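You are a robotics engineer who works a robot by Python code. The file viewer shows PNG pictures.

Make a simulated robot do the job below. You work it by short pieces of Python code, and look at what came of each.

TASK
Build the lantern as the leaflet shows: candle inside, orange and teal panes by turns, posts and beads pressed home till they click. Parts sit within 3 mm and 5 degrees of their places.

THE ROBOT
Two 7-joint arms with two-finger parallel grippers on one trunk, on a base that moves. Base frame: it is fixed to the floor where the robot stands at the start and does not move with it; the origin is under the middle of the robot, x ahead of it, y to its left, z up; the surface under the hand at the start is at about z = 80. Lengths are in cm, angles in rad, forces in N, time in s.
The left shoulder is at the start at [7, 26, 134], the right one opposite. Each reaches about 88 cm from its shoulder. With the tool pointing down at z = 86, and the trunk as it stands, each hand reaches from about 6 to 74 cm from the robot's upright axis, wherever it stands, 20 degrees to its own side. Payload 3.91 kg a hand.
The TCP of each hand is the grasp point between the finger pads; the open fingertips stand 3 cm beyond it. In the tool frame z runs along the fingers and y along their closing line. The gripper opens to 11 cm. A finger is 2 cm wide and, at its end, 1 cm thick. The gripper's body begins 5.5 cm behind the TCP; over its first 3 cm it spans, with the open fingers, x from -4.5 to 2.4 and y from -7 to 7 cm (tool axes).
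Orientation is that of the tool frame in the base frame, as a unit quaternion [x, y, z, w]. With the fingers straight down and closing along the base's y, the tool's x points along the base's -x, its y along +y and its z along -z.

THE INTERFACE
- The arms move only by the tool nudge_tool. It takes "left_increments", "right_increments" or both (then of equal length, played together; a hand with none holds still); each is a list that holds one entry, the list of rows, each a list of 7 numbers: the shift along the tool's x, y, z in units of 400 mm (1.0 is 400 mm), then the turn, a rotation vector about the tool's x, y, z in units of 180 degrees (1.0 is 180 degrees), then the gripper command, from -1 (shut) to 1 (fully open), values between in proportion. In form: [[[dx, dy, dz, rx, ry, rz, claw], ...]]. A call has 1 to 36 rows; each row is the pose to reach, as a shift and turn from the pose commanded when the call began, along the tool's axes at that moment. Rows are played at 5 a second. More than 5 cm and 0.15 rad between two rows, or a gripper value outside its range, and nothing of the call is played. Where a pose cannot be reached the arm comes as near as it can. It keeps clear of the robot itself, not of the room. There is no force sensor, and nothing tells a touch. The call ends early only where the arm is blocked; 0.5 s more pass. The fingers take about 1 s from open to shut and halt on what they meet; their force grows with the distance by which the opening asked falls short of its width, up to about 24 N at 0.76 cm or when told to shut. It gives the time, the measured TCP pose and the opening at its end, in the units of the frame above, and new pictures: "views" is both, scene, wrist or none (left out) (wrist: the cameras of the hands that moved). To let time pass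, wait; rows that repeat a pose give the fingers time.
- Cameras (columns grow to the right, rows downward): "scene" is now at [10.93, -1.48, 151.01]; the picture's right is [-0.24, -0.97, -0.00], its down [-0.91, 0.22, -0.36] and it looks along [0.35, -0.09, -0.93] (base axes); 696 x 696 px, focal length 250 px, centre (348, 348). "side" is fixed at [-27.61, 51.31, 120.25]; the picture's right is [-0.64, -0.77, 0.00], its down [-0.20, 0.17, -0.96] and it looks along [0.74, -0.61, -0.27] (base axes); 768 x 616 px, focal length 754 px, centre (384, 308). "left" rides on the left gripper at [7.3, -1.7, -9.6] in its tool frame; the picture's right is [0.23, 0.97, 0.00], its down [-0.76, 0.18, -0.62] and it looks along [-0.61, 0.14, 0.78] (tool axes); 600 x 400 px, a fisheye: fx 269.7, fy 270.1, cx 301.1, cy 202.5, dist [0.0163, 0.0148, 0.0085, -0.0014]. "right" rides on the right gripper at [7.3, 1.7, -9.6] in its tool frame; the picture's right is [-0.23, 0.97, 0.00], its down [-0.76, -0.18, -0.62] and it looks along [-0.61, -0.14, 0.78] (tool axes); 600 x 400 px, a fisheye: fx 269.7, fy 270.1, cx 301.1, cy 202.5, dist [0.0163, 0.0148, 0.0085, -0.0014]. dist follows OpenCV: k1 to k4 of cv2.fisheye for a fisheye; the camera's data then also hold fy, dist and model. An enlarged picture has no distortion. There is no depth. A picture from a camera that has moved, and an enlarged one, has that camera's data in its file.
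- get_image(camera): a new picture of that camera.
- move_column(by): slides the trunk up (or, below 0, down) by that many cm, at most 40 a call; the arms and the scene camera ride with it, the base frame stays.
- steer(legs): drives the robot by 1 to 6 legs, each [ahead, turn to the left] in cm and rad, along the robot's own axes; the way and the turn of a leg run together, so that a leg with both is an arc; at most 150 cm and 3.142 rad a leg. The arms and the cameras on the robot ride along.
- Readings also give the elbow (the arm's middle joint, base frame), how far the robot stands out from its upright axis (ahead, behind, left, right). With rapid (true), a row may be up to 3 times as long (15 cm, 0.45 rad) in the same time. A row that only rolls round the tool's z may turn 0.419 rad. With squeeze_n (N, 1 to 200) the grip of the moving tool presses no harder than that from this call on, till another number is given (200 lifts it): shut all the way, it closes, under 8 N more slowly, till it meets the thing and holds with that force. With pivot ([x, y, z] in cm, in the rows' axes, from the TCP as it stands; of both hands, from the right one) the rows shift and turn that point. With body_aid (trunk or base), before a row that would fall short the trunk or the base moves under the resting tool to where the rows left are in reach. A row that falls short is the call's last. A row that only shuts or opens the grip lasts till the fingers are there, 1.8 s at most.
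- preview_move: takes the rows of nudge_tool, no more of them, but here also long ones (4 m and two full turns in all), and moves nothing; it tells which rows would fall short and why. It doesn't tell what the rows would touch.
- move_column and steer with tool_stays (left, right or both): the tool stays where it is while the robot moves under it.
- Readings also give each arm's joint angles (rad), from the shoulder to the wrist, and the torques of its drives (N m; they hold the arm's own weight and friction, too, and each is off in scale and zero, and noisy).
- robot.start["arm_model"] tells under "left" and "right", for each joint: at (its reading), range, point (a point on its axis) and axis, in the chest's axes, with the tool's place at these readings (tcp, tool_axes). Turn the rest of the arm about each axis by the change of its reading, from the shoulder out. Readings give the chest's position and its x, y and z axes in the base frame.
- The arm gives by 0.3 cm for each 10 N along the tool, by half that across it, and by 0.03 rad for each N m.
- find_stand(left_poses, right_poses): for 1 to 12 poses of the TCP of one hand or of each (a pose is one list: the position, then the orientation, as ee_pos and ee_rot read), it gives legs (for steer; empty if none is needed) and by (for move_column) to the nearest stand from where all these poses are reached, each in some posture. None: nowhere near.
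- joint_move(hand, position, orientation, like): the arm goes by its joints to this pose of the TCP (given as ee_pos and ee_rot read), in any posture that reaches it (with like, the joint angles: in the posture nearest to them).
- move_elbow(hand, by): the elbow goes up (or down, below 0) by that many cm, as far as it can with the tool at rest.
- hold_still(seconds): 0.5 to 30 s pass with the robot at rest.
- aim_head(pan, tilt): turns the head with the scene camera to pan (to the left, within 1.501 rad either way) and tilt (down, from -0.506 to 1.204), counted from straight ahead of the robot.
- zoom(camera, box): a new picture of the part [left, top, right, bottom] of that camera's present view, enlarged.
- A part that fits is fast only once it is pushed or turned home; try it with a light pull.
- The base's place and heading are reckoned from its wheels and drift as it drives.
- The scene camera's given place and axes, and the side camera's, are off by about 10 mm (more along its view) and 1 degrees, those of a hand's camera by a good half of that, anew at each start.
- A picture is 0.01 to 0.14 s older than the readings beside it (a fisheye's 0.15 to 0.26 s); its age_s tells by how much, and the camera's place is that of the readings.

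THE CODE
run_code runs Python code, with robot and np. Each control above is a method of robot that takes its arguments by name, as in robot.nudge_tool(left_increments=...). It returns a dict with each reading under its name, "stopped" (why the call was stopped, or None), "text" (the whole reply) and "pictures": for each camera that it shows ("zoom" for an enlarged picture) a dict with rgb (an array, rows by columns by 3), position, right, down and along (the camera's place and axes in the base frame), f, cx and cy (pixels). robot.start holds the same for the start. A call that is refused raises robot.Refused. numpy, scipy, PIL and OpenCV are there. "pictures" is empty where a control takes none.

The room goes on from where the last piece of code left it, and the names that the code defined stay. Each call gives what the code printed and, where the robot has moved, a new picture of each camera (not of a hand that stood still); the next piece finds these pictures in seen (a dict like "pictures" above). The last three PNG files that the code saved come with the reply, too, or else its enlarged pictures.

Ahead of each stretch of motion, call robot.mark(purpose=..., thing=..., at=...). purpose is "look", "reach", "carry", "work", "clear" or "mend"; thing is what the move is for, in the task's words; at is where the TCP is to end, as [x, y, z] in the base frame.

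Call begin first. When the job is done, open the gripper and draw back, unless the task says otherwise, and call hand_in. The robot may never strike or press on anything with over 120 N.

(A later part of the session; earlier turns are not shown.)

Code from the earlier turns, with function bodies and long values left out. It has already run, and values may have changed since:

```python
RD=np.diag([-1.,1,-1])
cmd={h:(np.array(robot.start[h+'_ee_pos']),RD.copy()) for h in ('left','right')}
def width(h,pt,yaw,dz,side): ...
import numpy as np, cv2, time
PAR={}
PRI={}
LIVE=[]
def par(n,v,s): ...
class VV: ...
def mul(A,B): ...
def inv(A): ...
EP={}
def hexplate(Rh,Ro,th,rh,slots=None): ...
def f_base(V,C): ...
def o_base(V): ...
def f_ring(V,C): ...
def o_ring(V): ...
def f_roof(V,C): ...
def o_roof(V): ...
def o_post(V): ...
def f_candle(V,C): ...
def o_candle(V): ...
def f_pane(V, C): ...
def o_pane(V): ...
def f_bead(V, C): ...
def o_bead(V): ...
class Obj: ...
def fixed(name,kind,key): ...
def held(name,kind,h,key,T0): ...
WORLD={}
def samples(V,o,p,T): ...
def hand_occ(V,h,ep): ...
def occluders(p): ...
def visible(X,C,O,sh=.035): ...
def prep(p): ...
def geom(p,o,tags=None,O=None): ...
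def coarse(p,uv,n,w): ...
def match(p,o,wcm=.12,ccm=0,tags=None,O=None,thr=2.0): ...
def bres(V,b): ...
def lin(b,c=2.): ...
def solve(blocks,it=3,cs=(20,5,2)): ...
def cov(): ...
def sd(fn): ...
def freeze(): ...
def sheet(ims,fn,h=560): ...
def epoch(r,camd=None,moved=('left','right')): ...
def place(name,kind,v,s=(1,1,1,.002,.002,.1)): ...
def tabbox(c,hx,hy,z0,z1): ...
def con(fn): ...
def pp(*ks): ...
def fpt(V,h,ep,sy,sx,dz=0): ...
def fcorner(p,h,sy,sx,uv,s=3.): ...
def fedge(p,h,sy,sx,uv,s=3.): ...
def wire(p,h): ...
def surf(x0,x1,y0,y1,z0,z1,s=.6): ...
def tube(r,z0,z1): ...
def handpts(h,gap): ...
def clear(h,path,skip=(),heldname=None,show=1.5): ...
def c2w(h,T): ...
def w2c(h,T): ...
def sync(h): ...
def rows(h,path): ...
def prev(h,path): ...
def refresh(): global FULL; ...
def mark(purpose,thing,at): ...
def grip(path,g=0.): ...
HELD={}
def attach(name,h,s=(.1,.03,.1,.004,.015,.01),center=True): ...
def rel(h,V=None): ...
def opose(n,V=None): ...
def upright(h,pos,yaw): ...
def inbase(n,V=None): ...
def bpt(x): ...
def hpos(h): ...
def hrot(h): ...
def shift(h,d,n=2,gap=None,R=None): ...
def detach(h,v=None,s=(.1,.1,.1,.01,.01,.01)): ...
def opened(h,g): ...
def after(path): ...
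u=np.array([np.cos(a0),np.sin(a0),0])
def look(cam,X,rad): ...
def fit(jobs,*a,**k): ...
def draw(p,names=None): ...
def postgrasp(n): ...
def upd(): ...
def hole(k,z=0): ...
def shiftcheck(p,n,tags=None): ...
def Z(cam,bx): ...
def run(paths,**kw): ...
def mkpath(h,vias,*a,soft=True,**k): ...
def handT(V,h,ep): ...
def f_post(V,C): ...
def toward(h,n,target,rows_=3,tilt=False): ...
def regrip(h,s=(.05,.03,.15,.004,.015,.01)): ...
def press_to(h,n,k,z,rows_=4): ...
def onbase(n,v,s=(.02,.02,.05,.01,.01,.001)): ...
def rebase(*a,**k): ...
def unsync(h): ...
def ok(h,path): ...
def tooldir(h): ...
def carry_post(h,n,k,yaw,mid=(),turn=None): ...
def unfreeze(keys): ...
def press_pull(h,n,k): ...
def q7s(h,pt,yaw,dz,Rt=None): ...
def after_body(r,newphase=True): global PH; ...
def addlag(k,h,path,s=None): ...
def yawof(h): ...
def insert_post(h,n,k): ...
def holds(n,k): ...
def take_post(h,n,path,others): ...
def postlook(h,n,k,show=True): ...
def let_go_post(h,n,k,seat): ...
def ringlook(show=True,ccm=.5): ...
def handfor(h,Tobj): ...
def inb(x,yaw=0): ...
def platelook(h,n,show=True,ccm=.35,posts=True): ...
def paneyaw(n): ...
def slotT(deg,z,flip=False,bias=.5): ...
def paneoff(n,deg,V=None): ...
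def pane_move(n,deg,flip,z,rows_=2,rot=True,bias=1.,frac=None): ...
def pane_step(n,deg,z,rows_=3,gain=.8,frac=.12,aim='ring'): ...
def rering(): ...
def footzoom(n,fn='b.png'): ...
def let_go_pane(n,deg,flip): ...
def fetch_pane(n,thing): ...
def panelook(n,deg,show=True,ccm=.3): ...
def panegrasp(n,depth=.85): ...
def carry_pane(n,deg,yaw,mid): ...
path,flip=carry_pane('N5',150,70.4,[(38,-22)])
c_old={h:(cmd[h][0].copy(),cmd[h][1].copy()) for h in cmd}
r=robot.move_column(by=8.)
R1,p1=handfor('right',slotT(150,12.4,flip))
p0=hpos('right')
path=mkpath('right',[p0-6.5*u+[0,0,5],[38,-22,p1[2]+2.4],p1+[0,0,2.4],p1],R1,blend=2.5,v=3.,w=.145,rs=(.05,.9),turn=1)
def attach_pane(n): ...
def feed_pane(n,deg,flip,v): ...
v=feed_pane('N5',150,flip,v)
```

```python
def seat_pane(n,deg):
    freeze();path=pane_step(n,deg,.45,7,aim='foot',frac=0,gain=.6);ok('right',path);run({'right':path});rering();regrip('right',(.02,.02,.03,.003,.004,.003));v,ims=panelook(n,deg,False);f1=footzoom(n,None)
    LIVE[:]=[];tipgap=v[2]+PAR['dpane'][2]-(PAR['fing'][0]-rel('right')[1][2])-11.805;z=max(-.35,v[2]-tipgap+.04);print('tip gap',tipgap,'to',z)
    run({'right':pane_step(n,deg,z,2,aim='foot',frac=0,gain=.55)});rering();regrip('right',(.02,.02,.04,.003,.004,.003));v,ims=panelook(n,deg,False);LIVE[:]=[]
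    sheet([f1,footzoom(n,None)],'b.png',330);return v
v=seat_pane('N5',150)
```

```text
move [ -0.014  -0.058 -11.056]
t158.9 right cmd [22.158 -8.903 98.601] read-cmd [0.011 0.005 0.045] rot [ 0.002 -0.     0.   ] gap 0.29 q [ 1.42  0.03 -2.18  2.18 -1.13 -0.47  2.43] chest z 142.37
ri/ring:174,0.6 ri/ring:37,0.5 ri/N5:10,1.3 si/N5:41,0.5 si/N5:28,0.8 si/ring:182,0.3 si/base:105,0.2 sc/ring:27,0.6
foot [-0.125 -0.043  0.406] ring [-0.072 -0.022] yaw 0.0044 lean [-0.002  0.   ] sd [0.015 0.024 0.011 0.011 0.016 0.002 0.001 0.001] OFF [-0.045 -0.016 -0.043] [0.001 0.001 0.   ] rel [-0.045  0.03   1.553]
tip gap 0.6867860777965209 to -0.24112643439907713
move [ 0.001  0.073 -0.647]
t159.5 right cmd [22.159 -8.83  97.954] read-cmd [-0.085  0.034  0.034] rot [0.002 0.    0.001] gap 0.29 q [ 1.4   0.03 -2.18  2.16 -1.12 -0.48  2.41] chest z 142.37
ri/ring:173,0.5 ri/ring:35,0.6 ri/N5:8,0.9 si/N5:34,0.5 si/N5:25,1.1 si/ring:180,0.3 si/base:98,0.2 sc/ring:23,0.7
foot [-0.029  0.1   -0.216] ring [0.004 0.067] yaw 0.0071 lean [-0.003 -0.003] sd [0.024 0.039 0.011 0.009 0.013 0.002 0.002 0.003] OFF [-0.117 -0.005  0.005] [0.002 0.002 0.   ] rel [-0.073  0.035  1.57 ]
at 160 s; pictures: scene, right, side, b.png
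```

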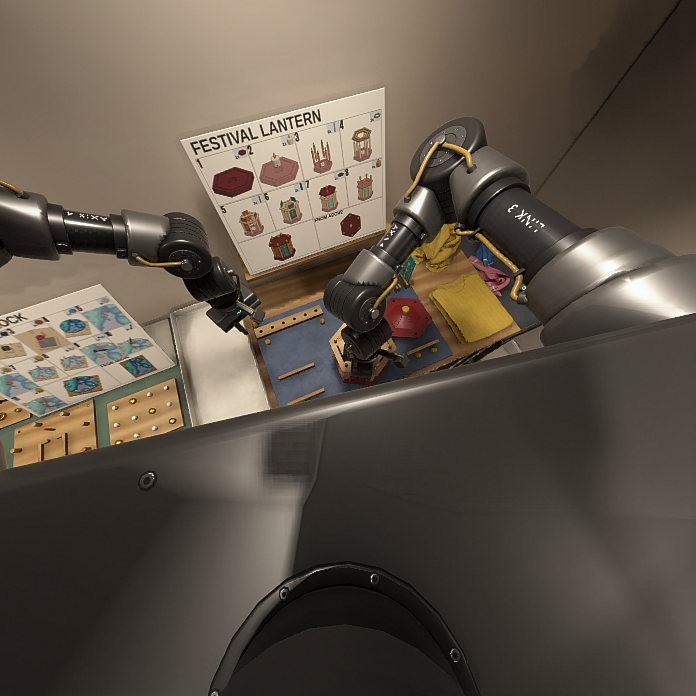

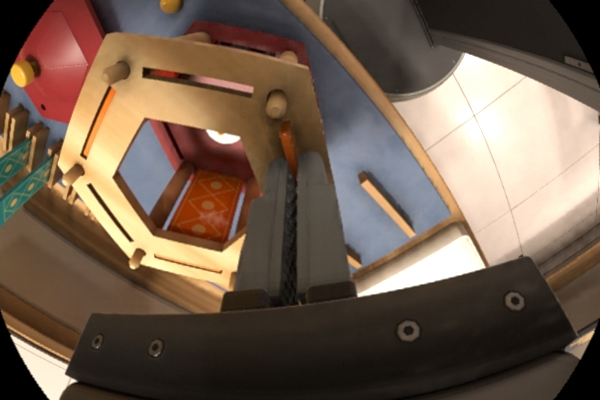

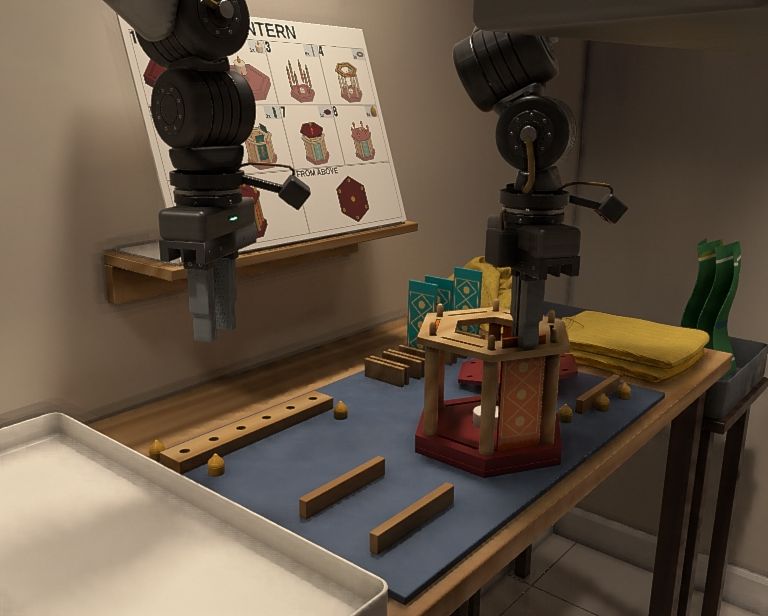

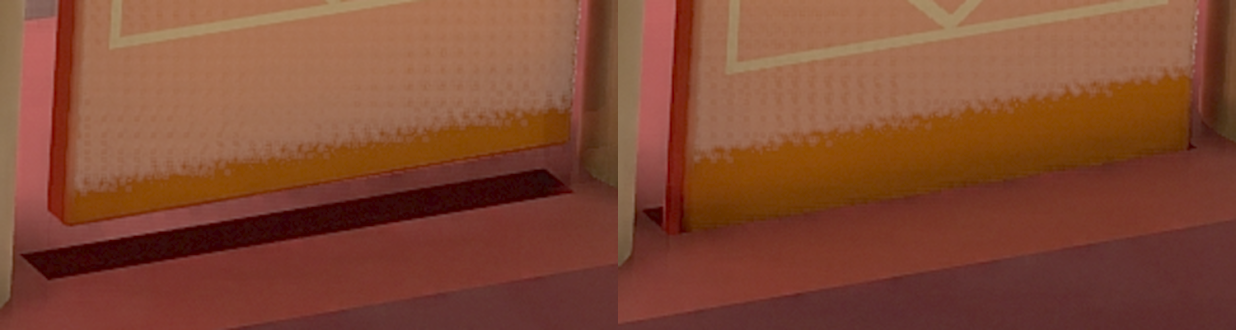

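```python
def pane_home(n):
    t=opose(n)[1];c=look('side',t,4);b=look('right',t,4)
    # is anything of the pane above the ring? fit its top edge from the hand camera, starting level with the ring
    key=WORLD[n].key;PAR[key][2]=11.78;PRI[key][1][:]=[.04,.04,.4,.003,.003,.008];B=match(b,WORLD[n],.25,0,['top','tope'],[])
    if B: solve([B],3);B=match(b,WORLD[n],.08,0,['top','tope'],[]);solve([B],2)
    z=inbase(n)[2];print(n,'top',z,'ring',inbase('ring')[2]);return z
let_go_pane('N5',150,flip);z=pane_home('N5');assert z<11.95
import shutil;shutil.copy('a.png','b.png')
a=fetch_pane('N3','teal pane')
path,flip=carry_pane('N3',330,70.4,[]);ok('right',path)
mark('carry','teal pane',path[-1][0]-[0,0,12.5]);run({'right':path});rering();v,ims=panelook('N3',330,ccm=.4)
```

```text
t160.3 right cmd [22.159 -8.83  97.954] read-cmd [-0.071  0.042  0.023] rot [ 0.001 -0.     0.001] gap 2.19 q [ 1.4   0.03 -2.18  2.16 -1.12 -0.48  2.41] chest z 142.37
N5 top 11.961603199727435 ring 11.804999999999993
Traceback (most recent call last):
  File "code85", line 8, in <module>
    let_go_pane('N5',150,flip);z=pane_home('N5');assert z<11.95
                                                        ^^^^^^^
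AssertionError
at 160 s; pictures: scene, right, side, a.png
```

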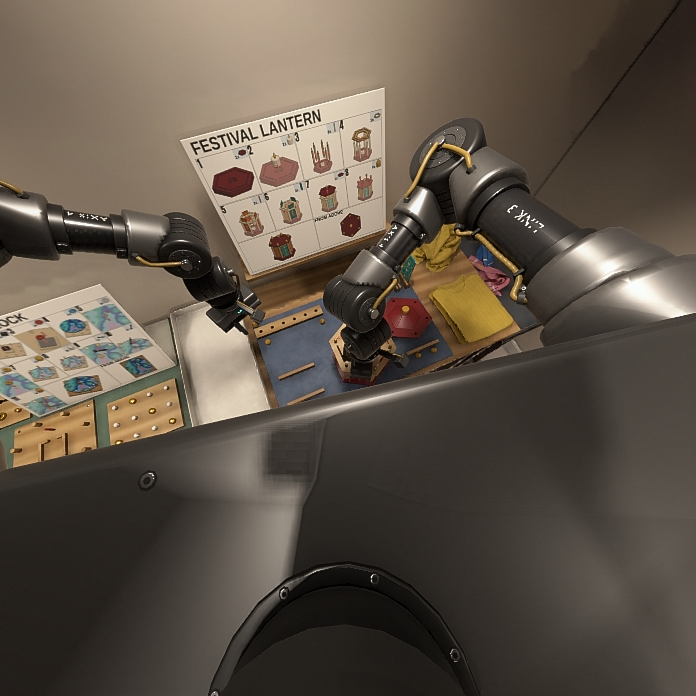

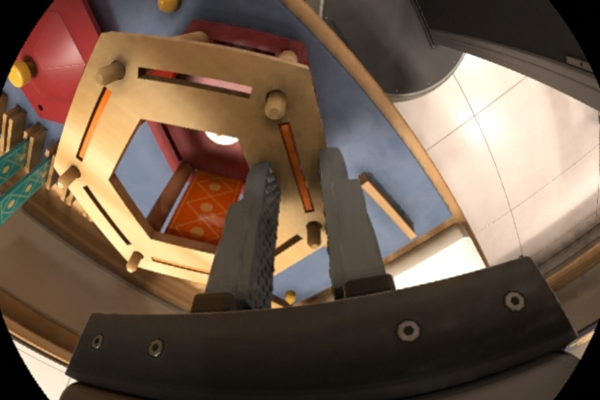

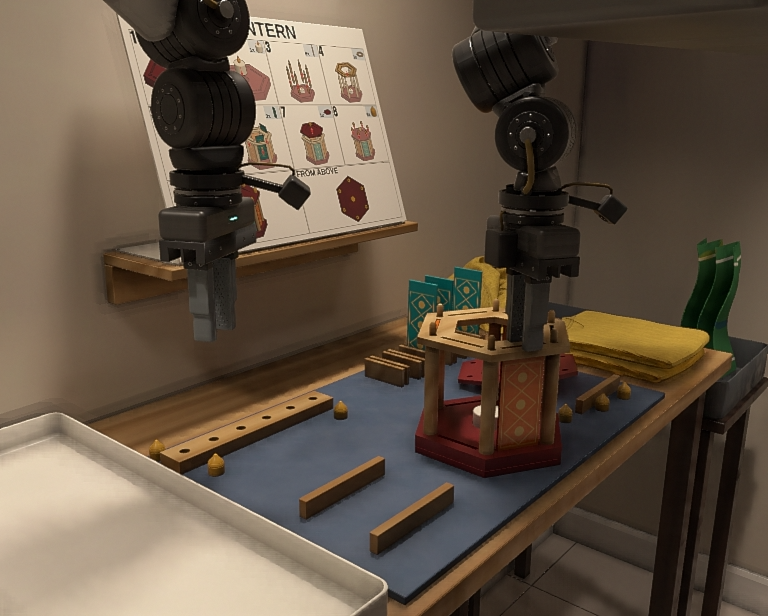

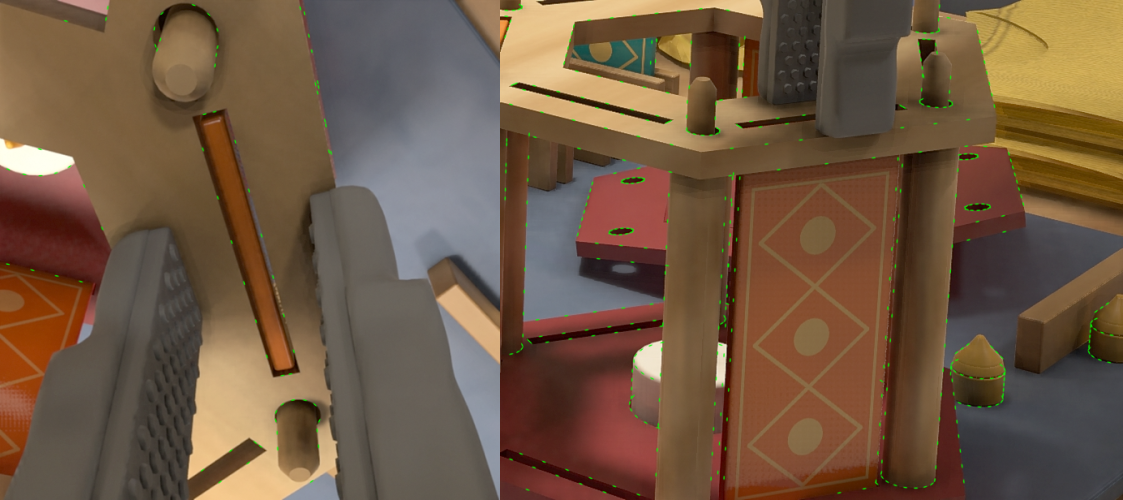

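```python
a_=np.radians(150);onbase('N5',np.r_[6.585*np.cos(a_),6.585*np.sin(a_),11.7,0,0,a_-np.pi/2],(.05,.05,.1,.004,.004,.01))
a=fetch_pane('N3','teal pane')
path,flip=carry_pane('N3',330,70.4,[]);ok('right',path)
mark('carry','teal pane',path[-1][0]-[0,0,12.5]);run({'right':path});rering();v,ims=panelook('N3',330,ccm=.4)
```

```text
18 {'N3': 0.59}
t165.0 right cmd [ 52.679 -22.06   96.083] read-cmd [-0.019  0.179  0.007] rot [ 0.004 -0.003  0.004] gap 0.29 q [ 1.43  0.28 -2.14  1.12 -0.96  0.12  2.3 ] chest z 142.3
ri/N3:30,0.9 ri/N4:49,0.6 ri/N6:10,0.1
in hand [-0.011  0.058  1.6  ] [-0.006  0.009  0.005] gap 0.29
15 [ 34.535 -13.156 110.609] {'*ring': 0.59, '*P4': 0.81, '*P1': 0.84} {}
t168.4 right cmd [ 34.576 -13.16  110.596] read-cmd [ 0.043  0.234 -0.002] rot [ 0.001  0.004 -0.004] gap 0.29 q [ 1.76  0.28 -2.06  2.11 -1.1  -0.05  2.11] chest z 142.2
ri/ring:222,0.5 ri/ring:52,0.3 ri/N3:46,0.6 ri/N3:23,0.4 si/N3:42,0.9 si/N3:32,1.2 si/ring:221,0.3 si/base:96,0.2 sc/ring:237,0.2 sc/N3:52,1.0
foot [-0.127  0.032 12.248] ring [-0.079  0.03 ] yaw 0.0014 lean [-0.008 -0.004] sd [0.011 0.021 0.007 0.007 0.013 0.001 0.001 0.001] OFF [-0.01   0.147 -0.079] [ 0.     0.003 -0.003] rel [-0.1    0.035  1.659]
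at 168 s; pictures: scene, right, side, a.png
```

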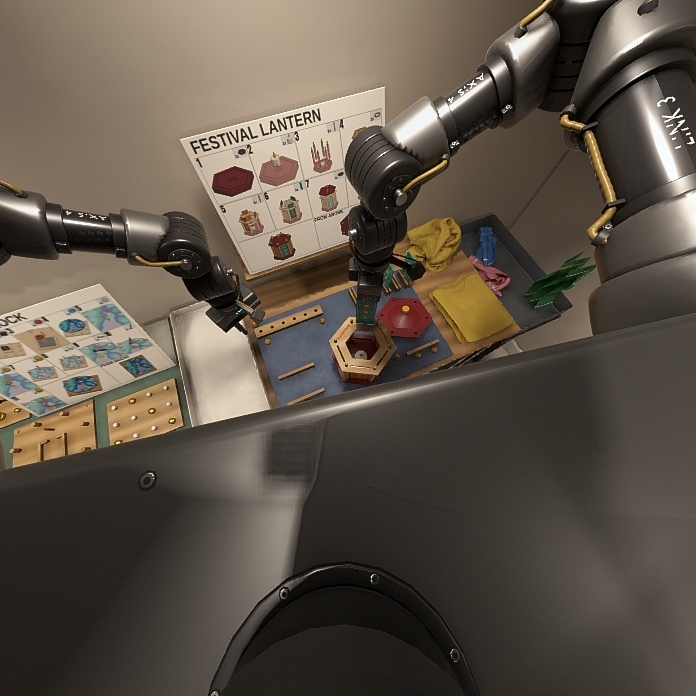

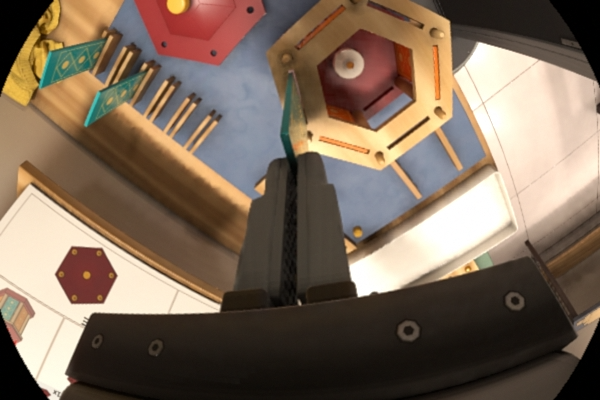

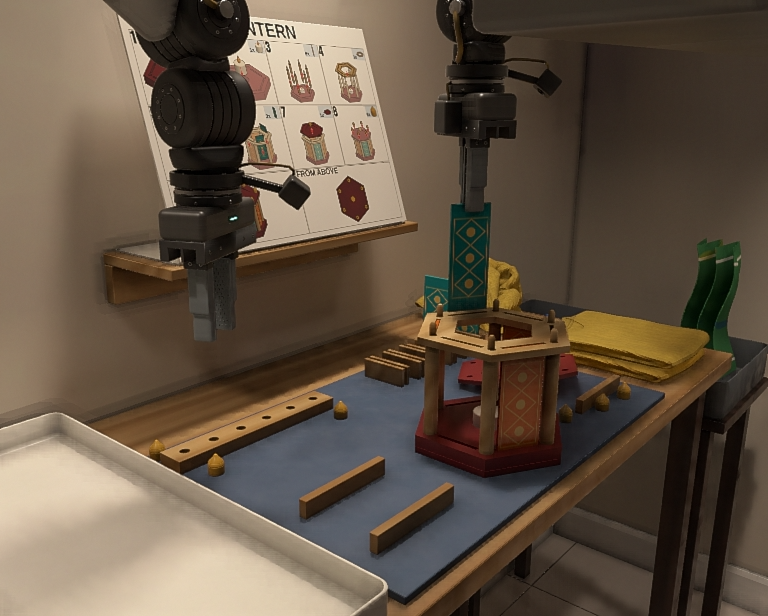

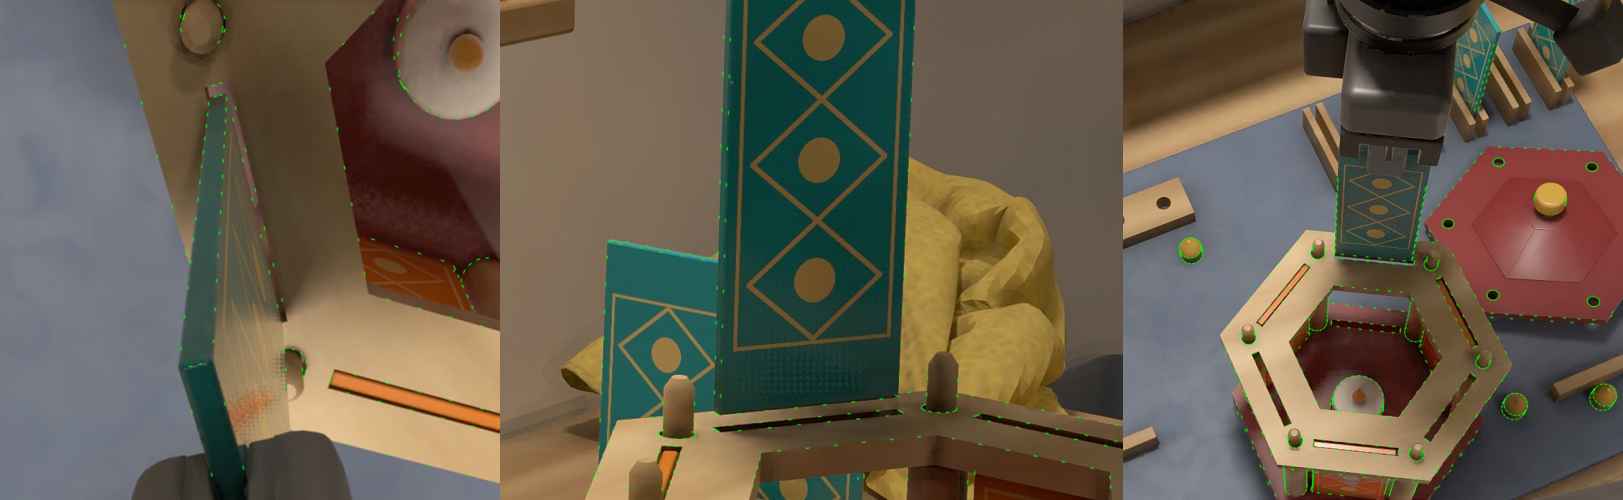

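```python
import inspect
mark('carry','teal pane',[34.58,-13.16,98.2])
v=feed_pane('N3',330,flip,v)
print(v)
```

```text
move [-0.03  -0.035 -0.849]
t169.4 right cmd [ 34.546 -13.195 109.748] read-cmd [ 0.122  0.114 -0.179] rot [ 0.002  0.003 -0.005] gap 0.29 q [ 1.74  0.28 -2.07  2.1  -1.1  -0.07  2.1 ] chest z 142.19
ri/ring:220,0.5 ri/ring:51,0.5 ri/N3:38,0.9 ri/N3:19,0.5 si/N3:33,1.0 si/N3:33,1.3 si/ring:214,0.3 si/base:96,0.2 sc/ring:236,0.3 sc/N3:40,0.8
foot [-0.028  0.037 11.394] ring [0.008 0.02 ] yaw 0.0014 lean [-0.006 -0.005] sd [0.012 0.021 0.008 0.007 0.012 0.001 0.001 0.001] OFF [-0.012  0.08  -0.15 ] [ 0.002  0.002 -0.003] rel [-0.082  0.047  1.595]
[-0.028  0.037 11.394  0.008  0.02   0.001 -0.006 -0.005]
at 169 s; pictures: scene, right, side, a.png
```

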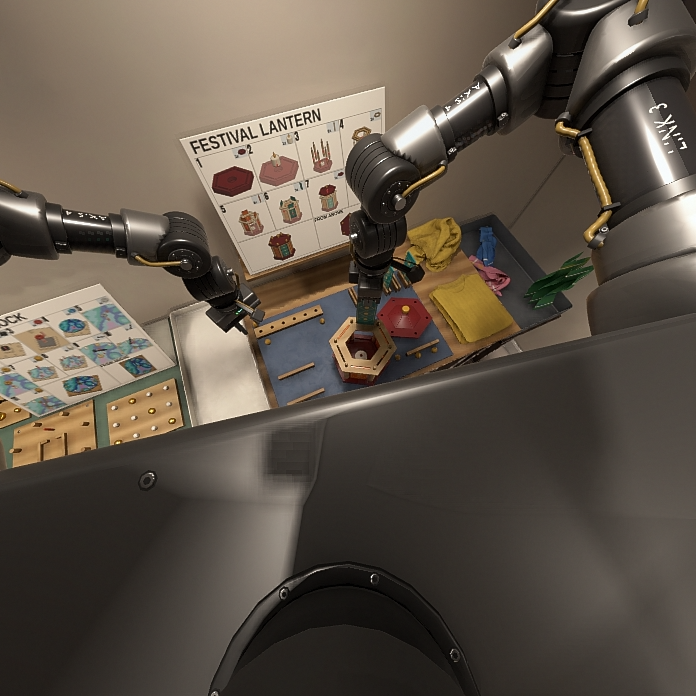

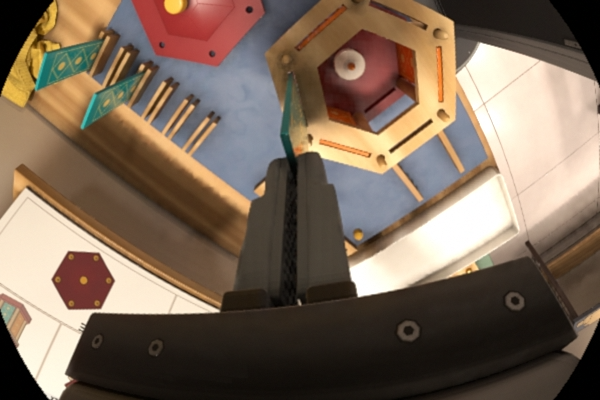

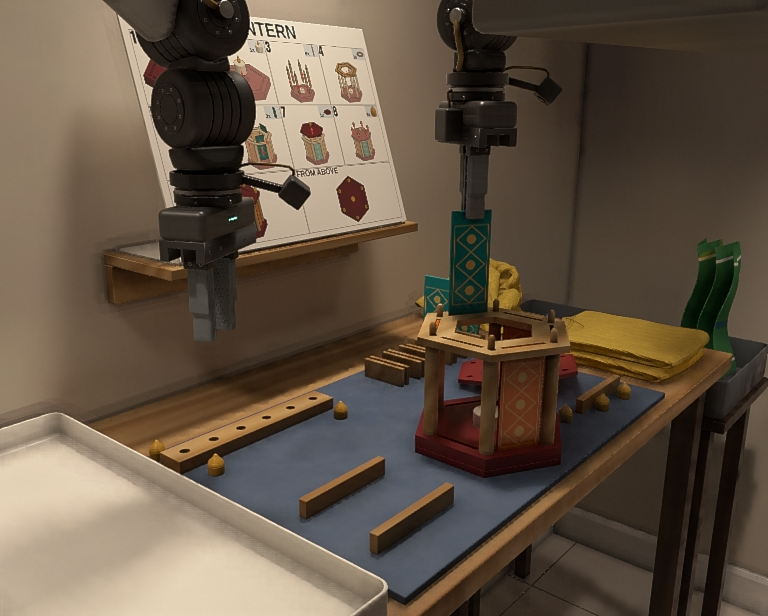

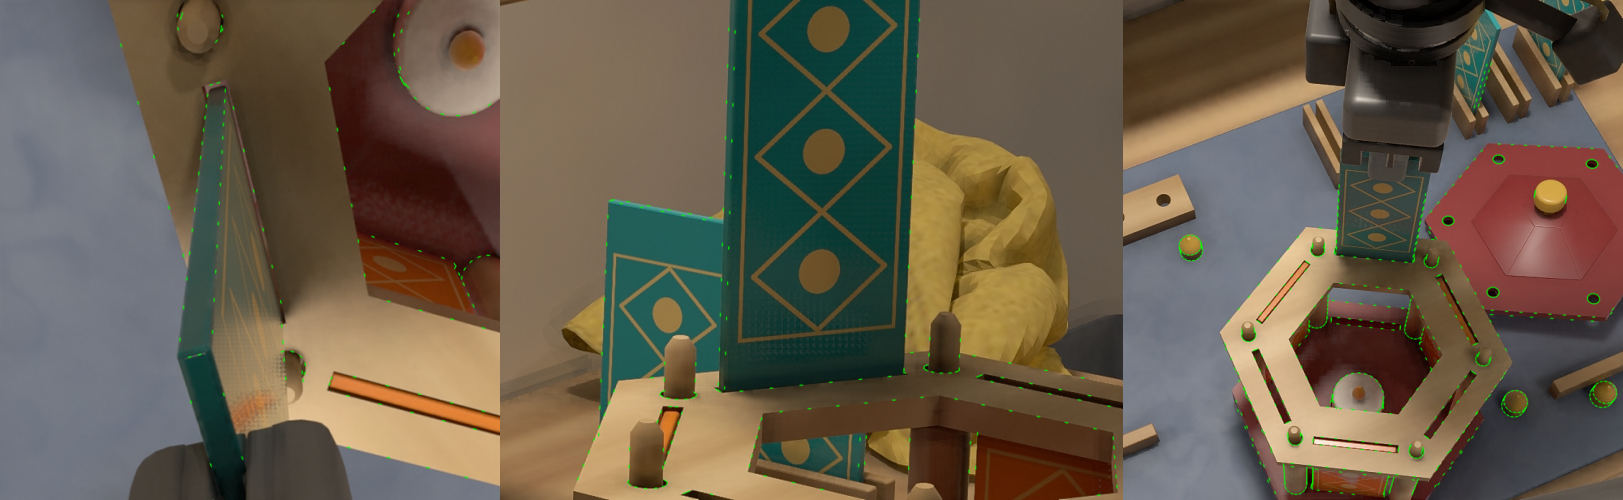

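```python
v=seat_pane('N3',330)
print(v)
```

```text
move [ -0.021  -0.003 -10.944]
t171.3 right cmd [ 34.525 -13.199  98.804] read-cmd [ 0.073 -0.136 -0.182] rot [ 0.003  0.002 -0.005] gap 0.29 q [ 1.5   0.25 -2.16  1.9  -1.   -0.24  1.94] chest z 142.3
ri/ring:202,0.5 ri/ring:39,0.5 ri/N3:10,1.0 si/N3:25,0.6 si/N3:21,0.7 si/ring:216,0.3 si/base:91,0.1 sc/ring:210,0.3 sc/N3:34,0.6
foot [0.153 0.152 0.427] ring [0.061 0.053] yaw 0.0022 lean [-0.006 -0.003] sd [0.012 0.023 0.01  0.009 0.014 0.002 0.001 0.001] OFF [ 0.093 -0.145 -0.195] [-0.     0.001 -0.004] rel [-0.094  0.05   1.577]
tip gap 0.7381173280798272 to -0.27103815266283876
move [-0.05   0.108 -0.698]
t172.1 right cmd [ 34.475 -13.091  98.106] read-cmd [ 0.031 -0.046  0.018] rot [ 0.001  0.002 -0.005] gap 0.29 q [ 1.49  0.24 -2.17  1.88 -1.   -0.25  1.93] chest z 142.3
ri/ring:201,0.5 ri/ring:41,0.6 ri/N3:8,1.0 si/N3:18,0.3 si/N3:19,1.0 si/ring:210,0.3 si/base:85,0.2 sc/ring:203,0.2 sc/N3:26,0.6
foot [ 0.033 -0.061 -0.127] ring [-0.081 -0.11 ] yaw 0.0044 lean [-0.007 -0.002] sd [0.016 0.034 0.01  0.008 0.013 0.002 0.001 0.002] OFF [-0.009 -0.046 -0.048] [-0.     0.    -0.004] rel [-0.089  0.05   1.575]
[ 0.033 -0.061 -0.127 -0.081 -0.11   0.004 -0.007 -0.002]
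at 172 s; pictures: scene, right, side, b.png
```

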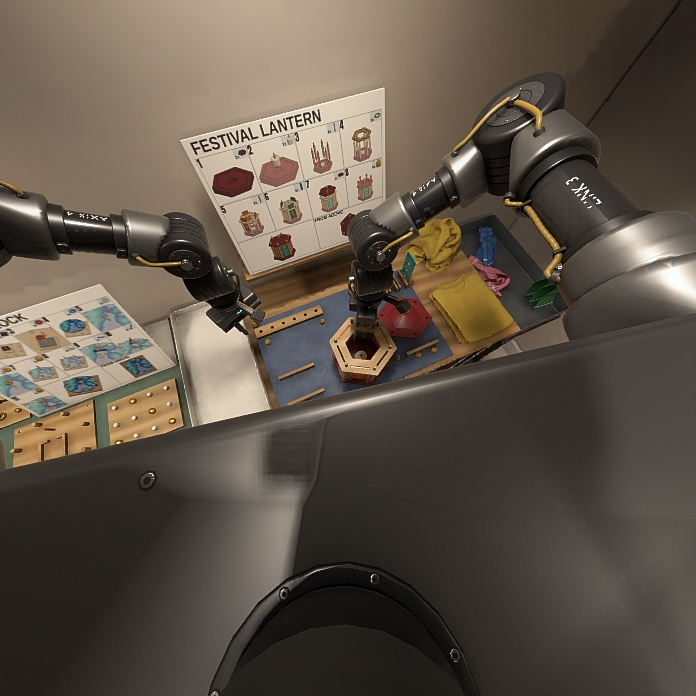

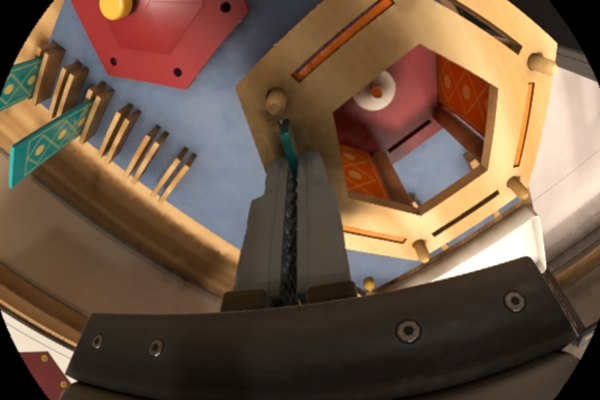

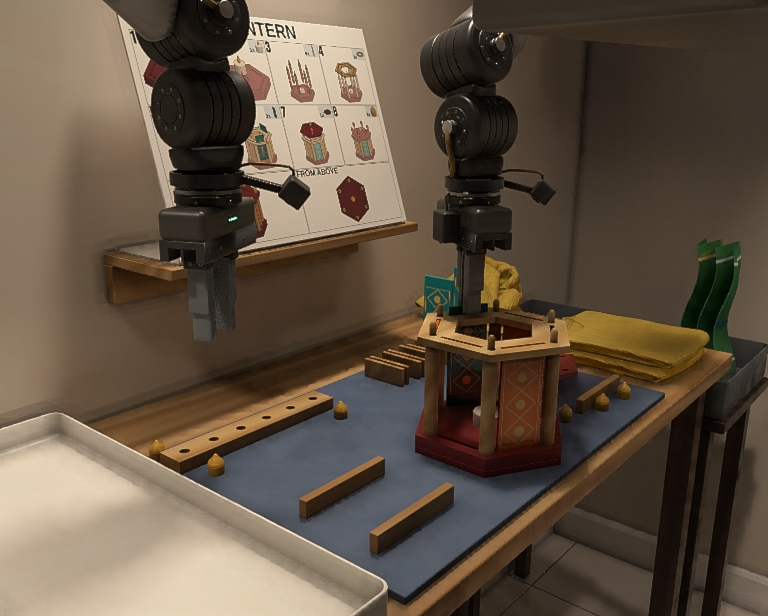

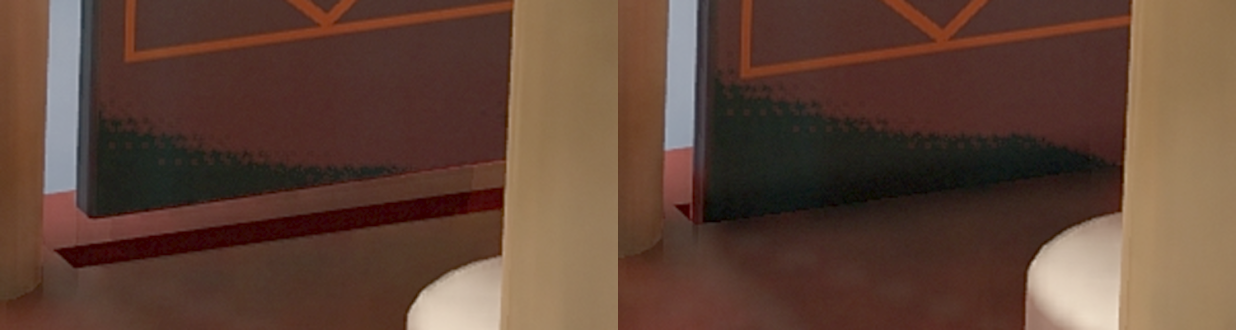

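```python
let_go_pane('N3',330,flip)
```

```text
t172.8 right cmd [ 34.475 -13.091  98.106] read-cmd [-0.103 -0.021 -0.084] rot [0.    0.002 0.001] gap 2.19 q [ 1.49  0.24 -2.17  1.89 -1.   -0.26  1.93] chest z 142.3
at 173 s; pictures: scene, right, side, a.png
```

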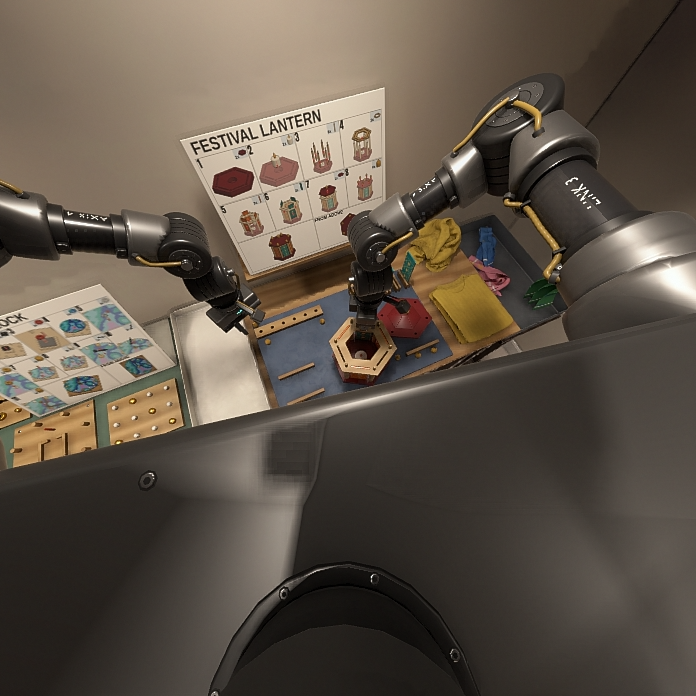

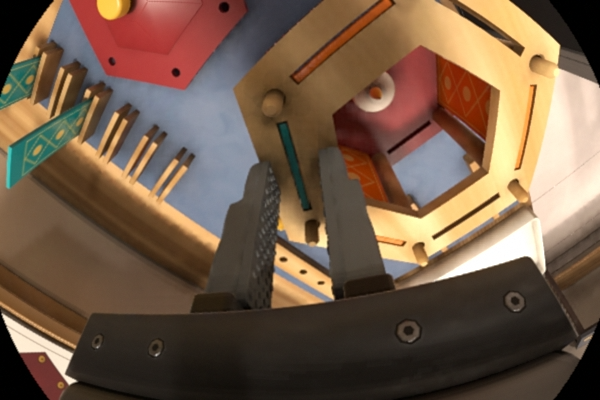

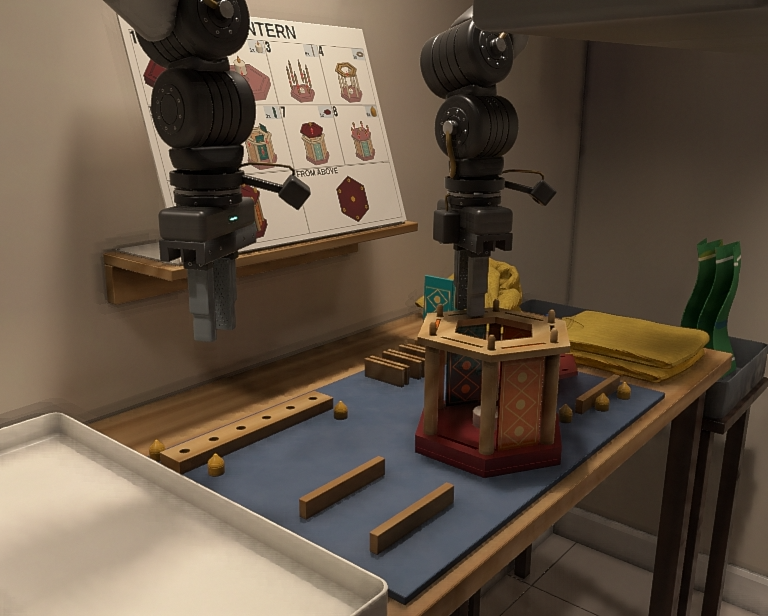

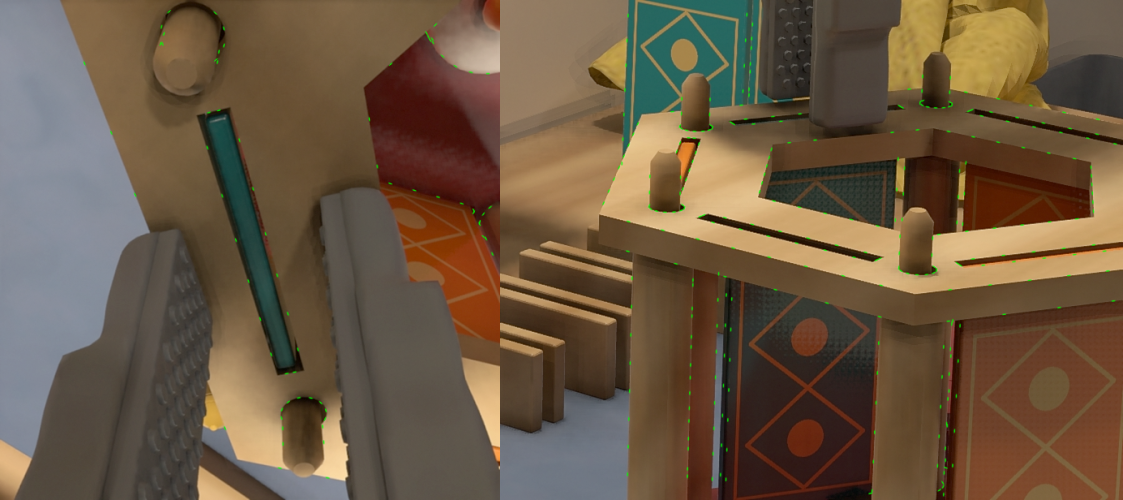

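```python
a=fetch_pane('N4','teal pane')
sheet([draw(a)],'a.png',500)
path,flip=carry_pane('N4',90,190.4,[(38,-20)])
print(flip); ok('right',path)
```

```text
15 {'N4': 0.61}
t176.8 right cmd [ 53.421 -26.014  96.076] read-cmd [0.081 0.145 0.018] rot [-0.001  0.001  0.001] gap 0.29 q [ 1.41  0.33 -2.11  1.05 -0.97  0.14  2.2 ] chest z 142.84
ri/N4:29,0.4 ri/N6:38,0.5
in hand [0.031 0.023 1.68 ] [ 0.003 -0.002  0.003] gap 0.29
33 [ 27.089  -4.437 110.689] {'*ring': 0.59, '*P2': 0.81, '*P3': 0.84} {}
True
at 177 s; pictures: scene, right, side, a.png
```

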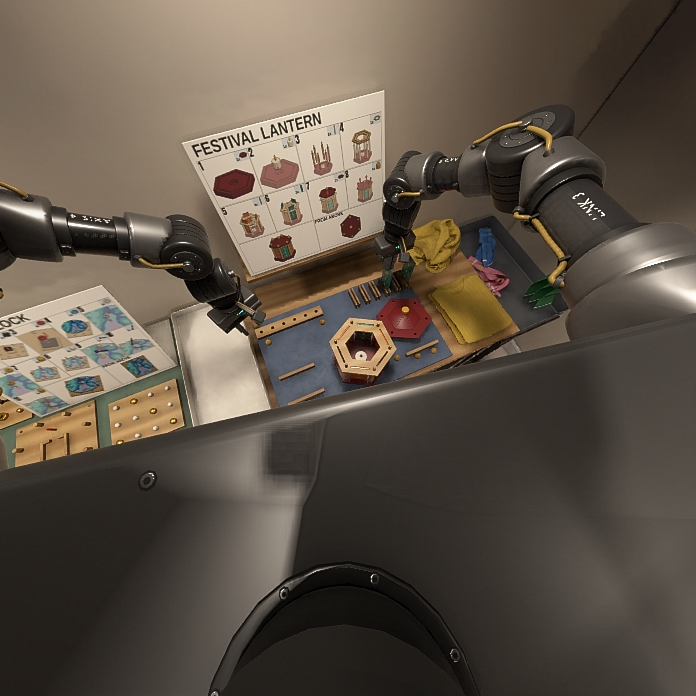

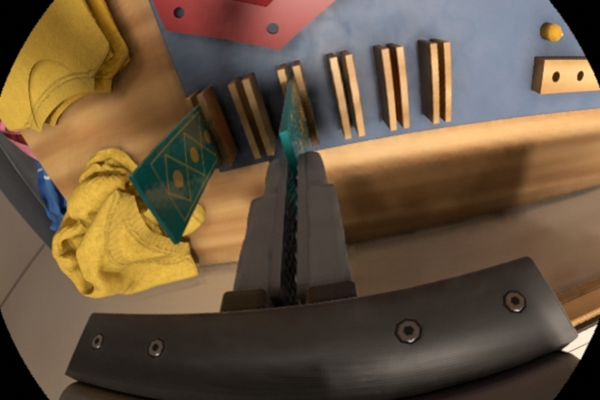

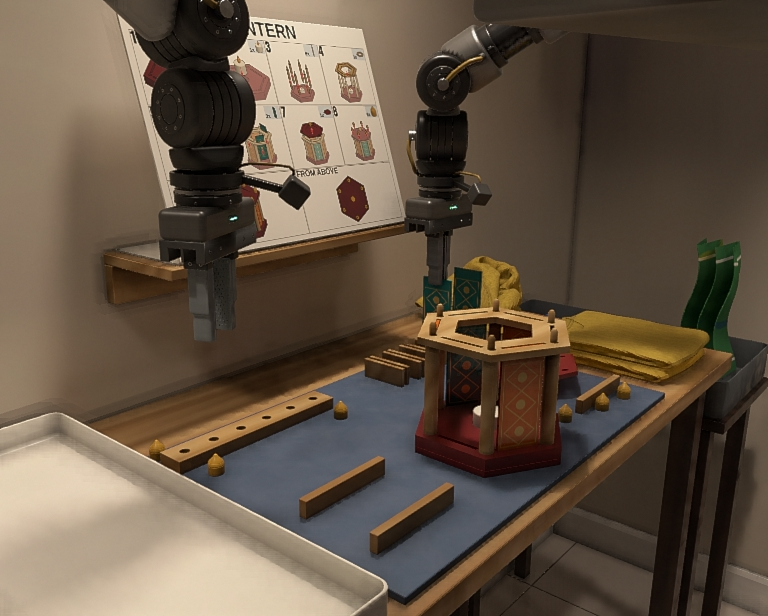

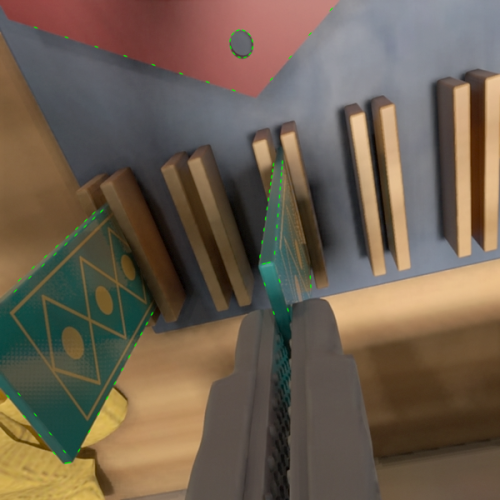

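```python
for pt,yaws in [([27.09,-4.44,110.7],[10.4,190.4]),([27.09,-4.44,98.1],[10.4,190.4]),([23.3,-15.2,110.7],[130.4,-49.6]),([23.3,-15.2,111.5],[130.4,-49.6]),([23.3,-15.2,113],[130.4,-49.6]),([23.3,-15.2,98.1],[130.4,-49.6])]:
    print(pt,[(y,width('right',np.array(pt)+[7,0,0],y,8.4,1),width('right',np.array(pt)+[7,0,0],y,8.4,0)) for y in yaws])
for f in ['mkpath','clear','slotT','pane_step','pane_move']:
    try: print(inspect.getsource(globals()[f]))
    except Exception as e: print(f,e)
```

```text
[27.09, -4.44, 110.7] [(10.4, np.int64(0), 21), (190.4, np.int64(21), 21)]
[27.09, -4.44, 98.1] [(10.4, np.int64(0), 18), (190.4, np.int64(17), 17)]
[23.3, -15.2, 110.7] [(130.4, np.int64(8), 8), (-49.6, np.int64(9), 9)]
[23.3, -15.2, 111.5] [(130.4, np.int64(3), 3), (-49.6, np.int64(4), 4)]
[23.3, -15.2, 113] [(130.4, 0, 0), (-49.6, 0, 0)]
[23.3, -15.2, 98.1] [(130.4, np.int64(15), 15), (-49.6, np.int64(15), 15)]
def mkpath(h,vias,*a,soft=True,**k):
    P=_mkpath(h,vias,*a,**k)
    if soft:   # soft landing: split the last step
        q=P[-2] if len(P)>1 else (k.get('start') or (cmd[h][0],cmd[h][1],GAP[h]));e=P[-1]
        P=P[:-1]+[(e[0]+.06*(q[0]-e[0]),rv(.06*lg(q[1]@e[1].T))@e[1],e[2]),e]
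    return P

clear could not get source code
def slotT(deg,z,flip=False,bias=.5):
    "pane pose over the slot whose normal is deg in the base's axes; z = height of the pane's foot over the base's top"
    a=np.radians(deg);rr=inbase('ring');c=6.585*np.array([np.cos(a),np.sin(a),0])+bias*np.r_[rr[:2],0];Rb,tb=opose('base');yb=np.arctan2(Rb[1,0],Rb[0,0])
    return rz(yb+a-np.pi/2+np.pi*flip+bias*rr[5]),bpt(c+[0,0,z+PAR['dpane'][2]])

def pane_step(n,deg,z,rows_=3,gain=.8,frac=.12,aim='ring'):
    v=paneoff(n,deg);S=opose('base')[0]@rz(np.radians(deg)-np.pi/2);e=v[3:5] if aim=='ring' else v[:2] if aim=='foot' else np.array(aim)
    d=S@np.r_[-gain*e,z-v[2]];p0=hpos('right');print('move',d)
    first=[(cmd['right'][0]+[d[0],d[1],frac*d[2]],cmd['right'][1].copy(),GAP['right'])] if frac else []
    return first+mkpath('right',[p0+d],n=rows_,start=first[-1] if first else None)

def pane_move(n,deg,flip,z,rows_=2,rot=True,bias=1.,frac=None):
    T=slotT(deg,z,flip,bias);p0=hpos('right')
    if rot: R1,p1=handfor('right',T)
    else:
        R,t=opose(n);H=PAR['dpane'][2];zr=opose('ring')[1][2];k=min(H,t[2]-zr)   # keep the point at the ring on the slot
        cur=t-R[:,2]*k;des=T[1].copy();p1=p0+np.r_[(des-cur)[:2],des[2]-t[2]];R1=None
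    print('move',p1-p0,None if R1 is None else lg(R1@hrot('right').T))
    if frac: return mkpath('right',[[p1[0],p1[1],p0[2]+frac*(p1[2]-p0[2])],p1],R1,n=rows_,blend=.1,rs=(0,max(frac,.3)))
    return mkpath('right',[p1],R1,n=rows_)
at 177 s; pictures: none, as the robot has not moved
```

```python
mark('carry','teal pane',[27.09,-4.44,98.2])
run({'right':path});rering()
v,ims=panelook('N4',90,ccm=.4)
```

```text
t183.5 right cmd [ 27.13   -4.441 110.676] read-cmd [ 0.168  0.075 -0.098] rot [ 0.001  0.    -0.001] gap 0.29 q [ 1.78 -0.04 -2.06  2.18 -1.05 -0.1   0.39] chest z 142.98
ri/ring:220,0.3 ri/ring:53,0.5 ri/N4:46,1.1 ri/N4:23,0.6 si/N4:41,0.6 si/N4:28,0.9 si/ring:191,0.3 si/base:84,0.2 sc/ring:165,0.3 sc/N4:42,0.6
foot [ 0.009  0.152 12.345] ring [0.041 0.201] yaw -0.0053 lean [ 0.003 -0.001] sd [0.012 0.017 0.007 0.008 0.008 0.001 0.001 0.001] OFF [ 0.02   0.172 -0.122] [ 0.002  0.005 -0.001] rel [-0.001  0.03   1.6  ]
at 184 s; pictures: scene, right, side, a.png
```

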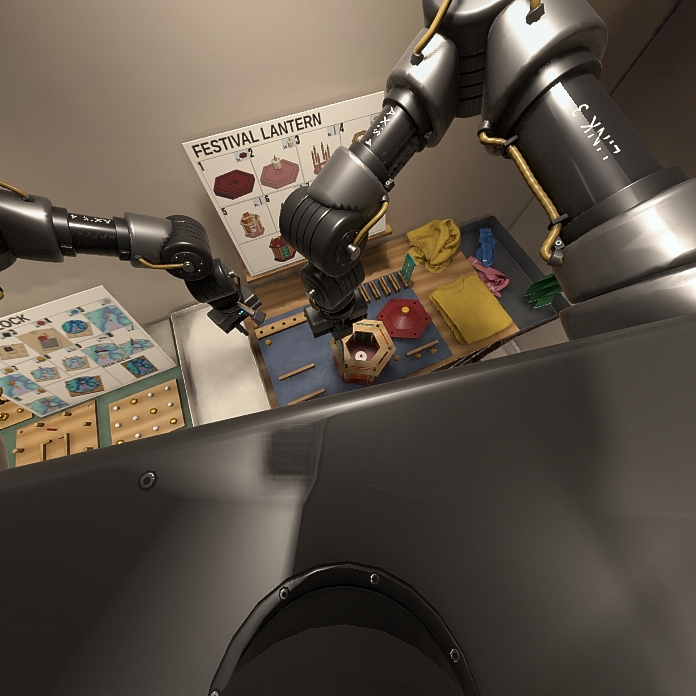

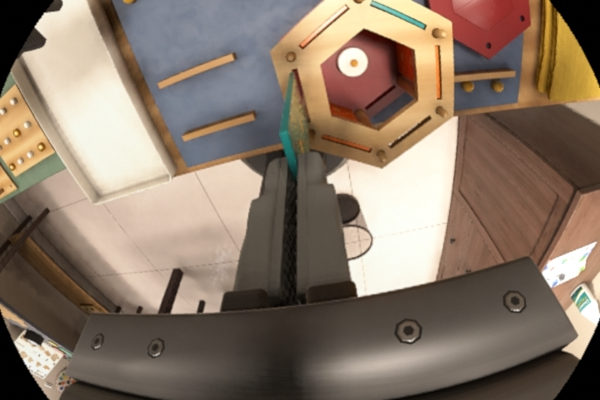

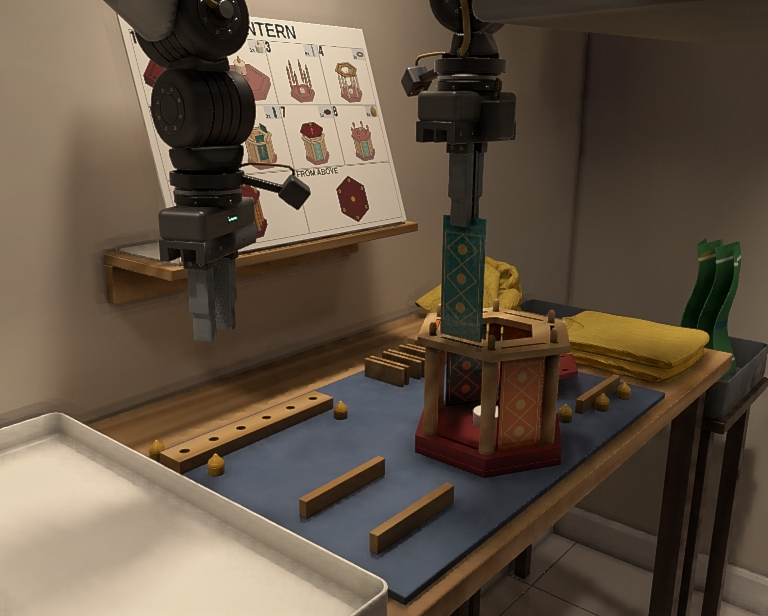

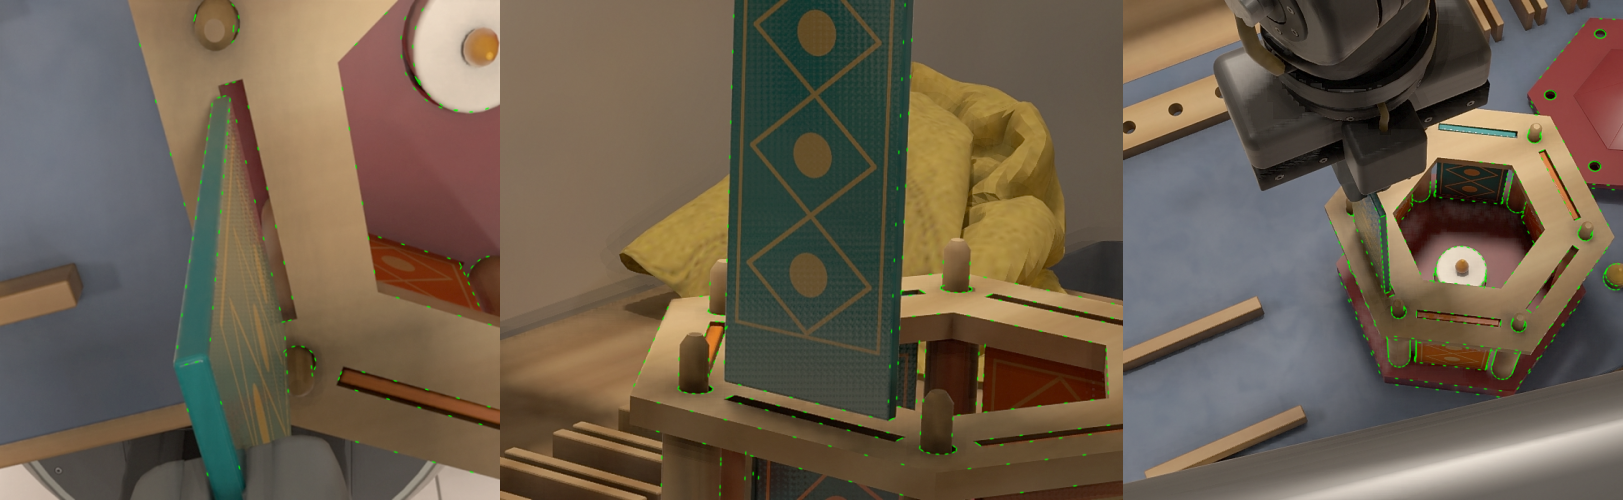

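```python
v=feed_pane('N4',90,flip,v)
print(v)
```

```text
move [-0.003 -0.154 -0.195]
t184.2 right cmd [ 27.127  -4.595 110.481] read-cmd [ 0.072  0.025 -0.035] rot [ 0.001  0.    -0.   ] gap 0.29 q [ 1.77 -0.04 -2.06  2.19 -1.05 -0.11  0.39] chest z 142.98
ri/ring:219,0.3 ri/ring:52,0.5 ri/N4:46,0.9 ri/N4:22,0.6 si/N4:43,0.6 si/N4:28,0.7 si/ring:190,0.3 si/base:85,0.2 sc/ring:169,0.4 sc/N4:42,0.4
foot [-0.049 -0.058 12.156] ring [-0.016 -0.009] yaw -0.0046 lean [0.001 0.   ] sd [0.01  0.015 0.007 0.006 0.008 0.001 0.001 0.001] OFF [-0.004  0.117 -0.072] [ 0.001  0.003 -0.001] rel [-0.022  0.023  1.643]
move [ 0.008  0.007 -0.756]
t185.4 right cmd [ 27.135  -4.588 109.725] read-cmd [0.041 0.053 0.059] rot [ 0.001  0.001 -0.   ] gap 0.29 q [ 1.76 -0.04 -2.07  2.18 -1.05 -0.12  0.38] chest z 142.98
ri/ring:219,0.3 ri/ring:53,0.6 ri/N4:38,1.2 ri/N4:19,0.6 si/N4:35,0.7 si/N4:28,0.8 si/ring:183,0.2 si/base:85,0.2 sc/ring:164,0.3 sc/N4:34,0.4
foot [-0.109 -0.088 11.463] ring [-0.058 -0.052] yaw -0.005 lean [ 0.    -0.001] sd [0.013 0.018 0.008 0.009 0.009 0.001 0.001 0.001] OFF [-0.076  0.06  -0.009] [ 0.001  0.002 -0.001] rel [-0.024  0.024  1.642]
[-0.109 -0.088 11.463 -0.058 -0.052 -0.005  0.    -0.001]
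at 185 s; pictures: scene, right, side, a.png
```

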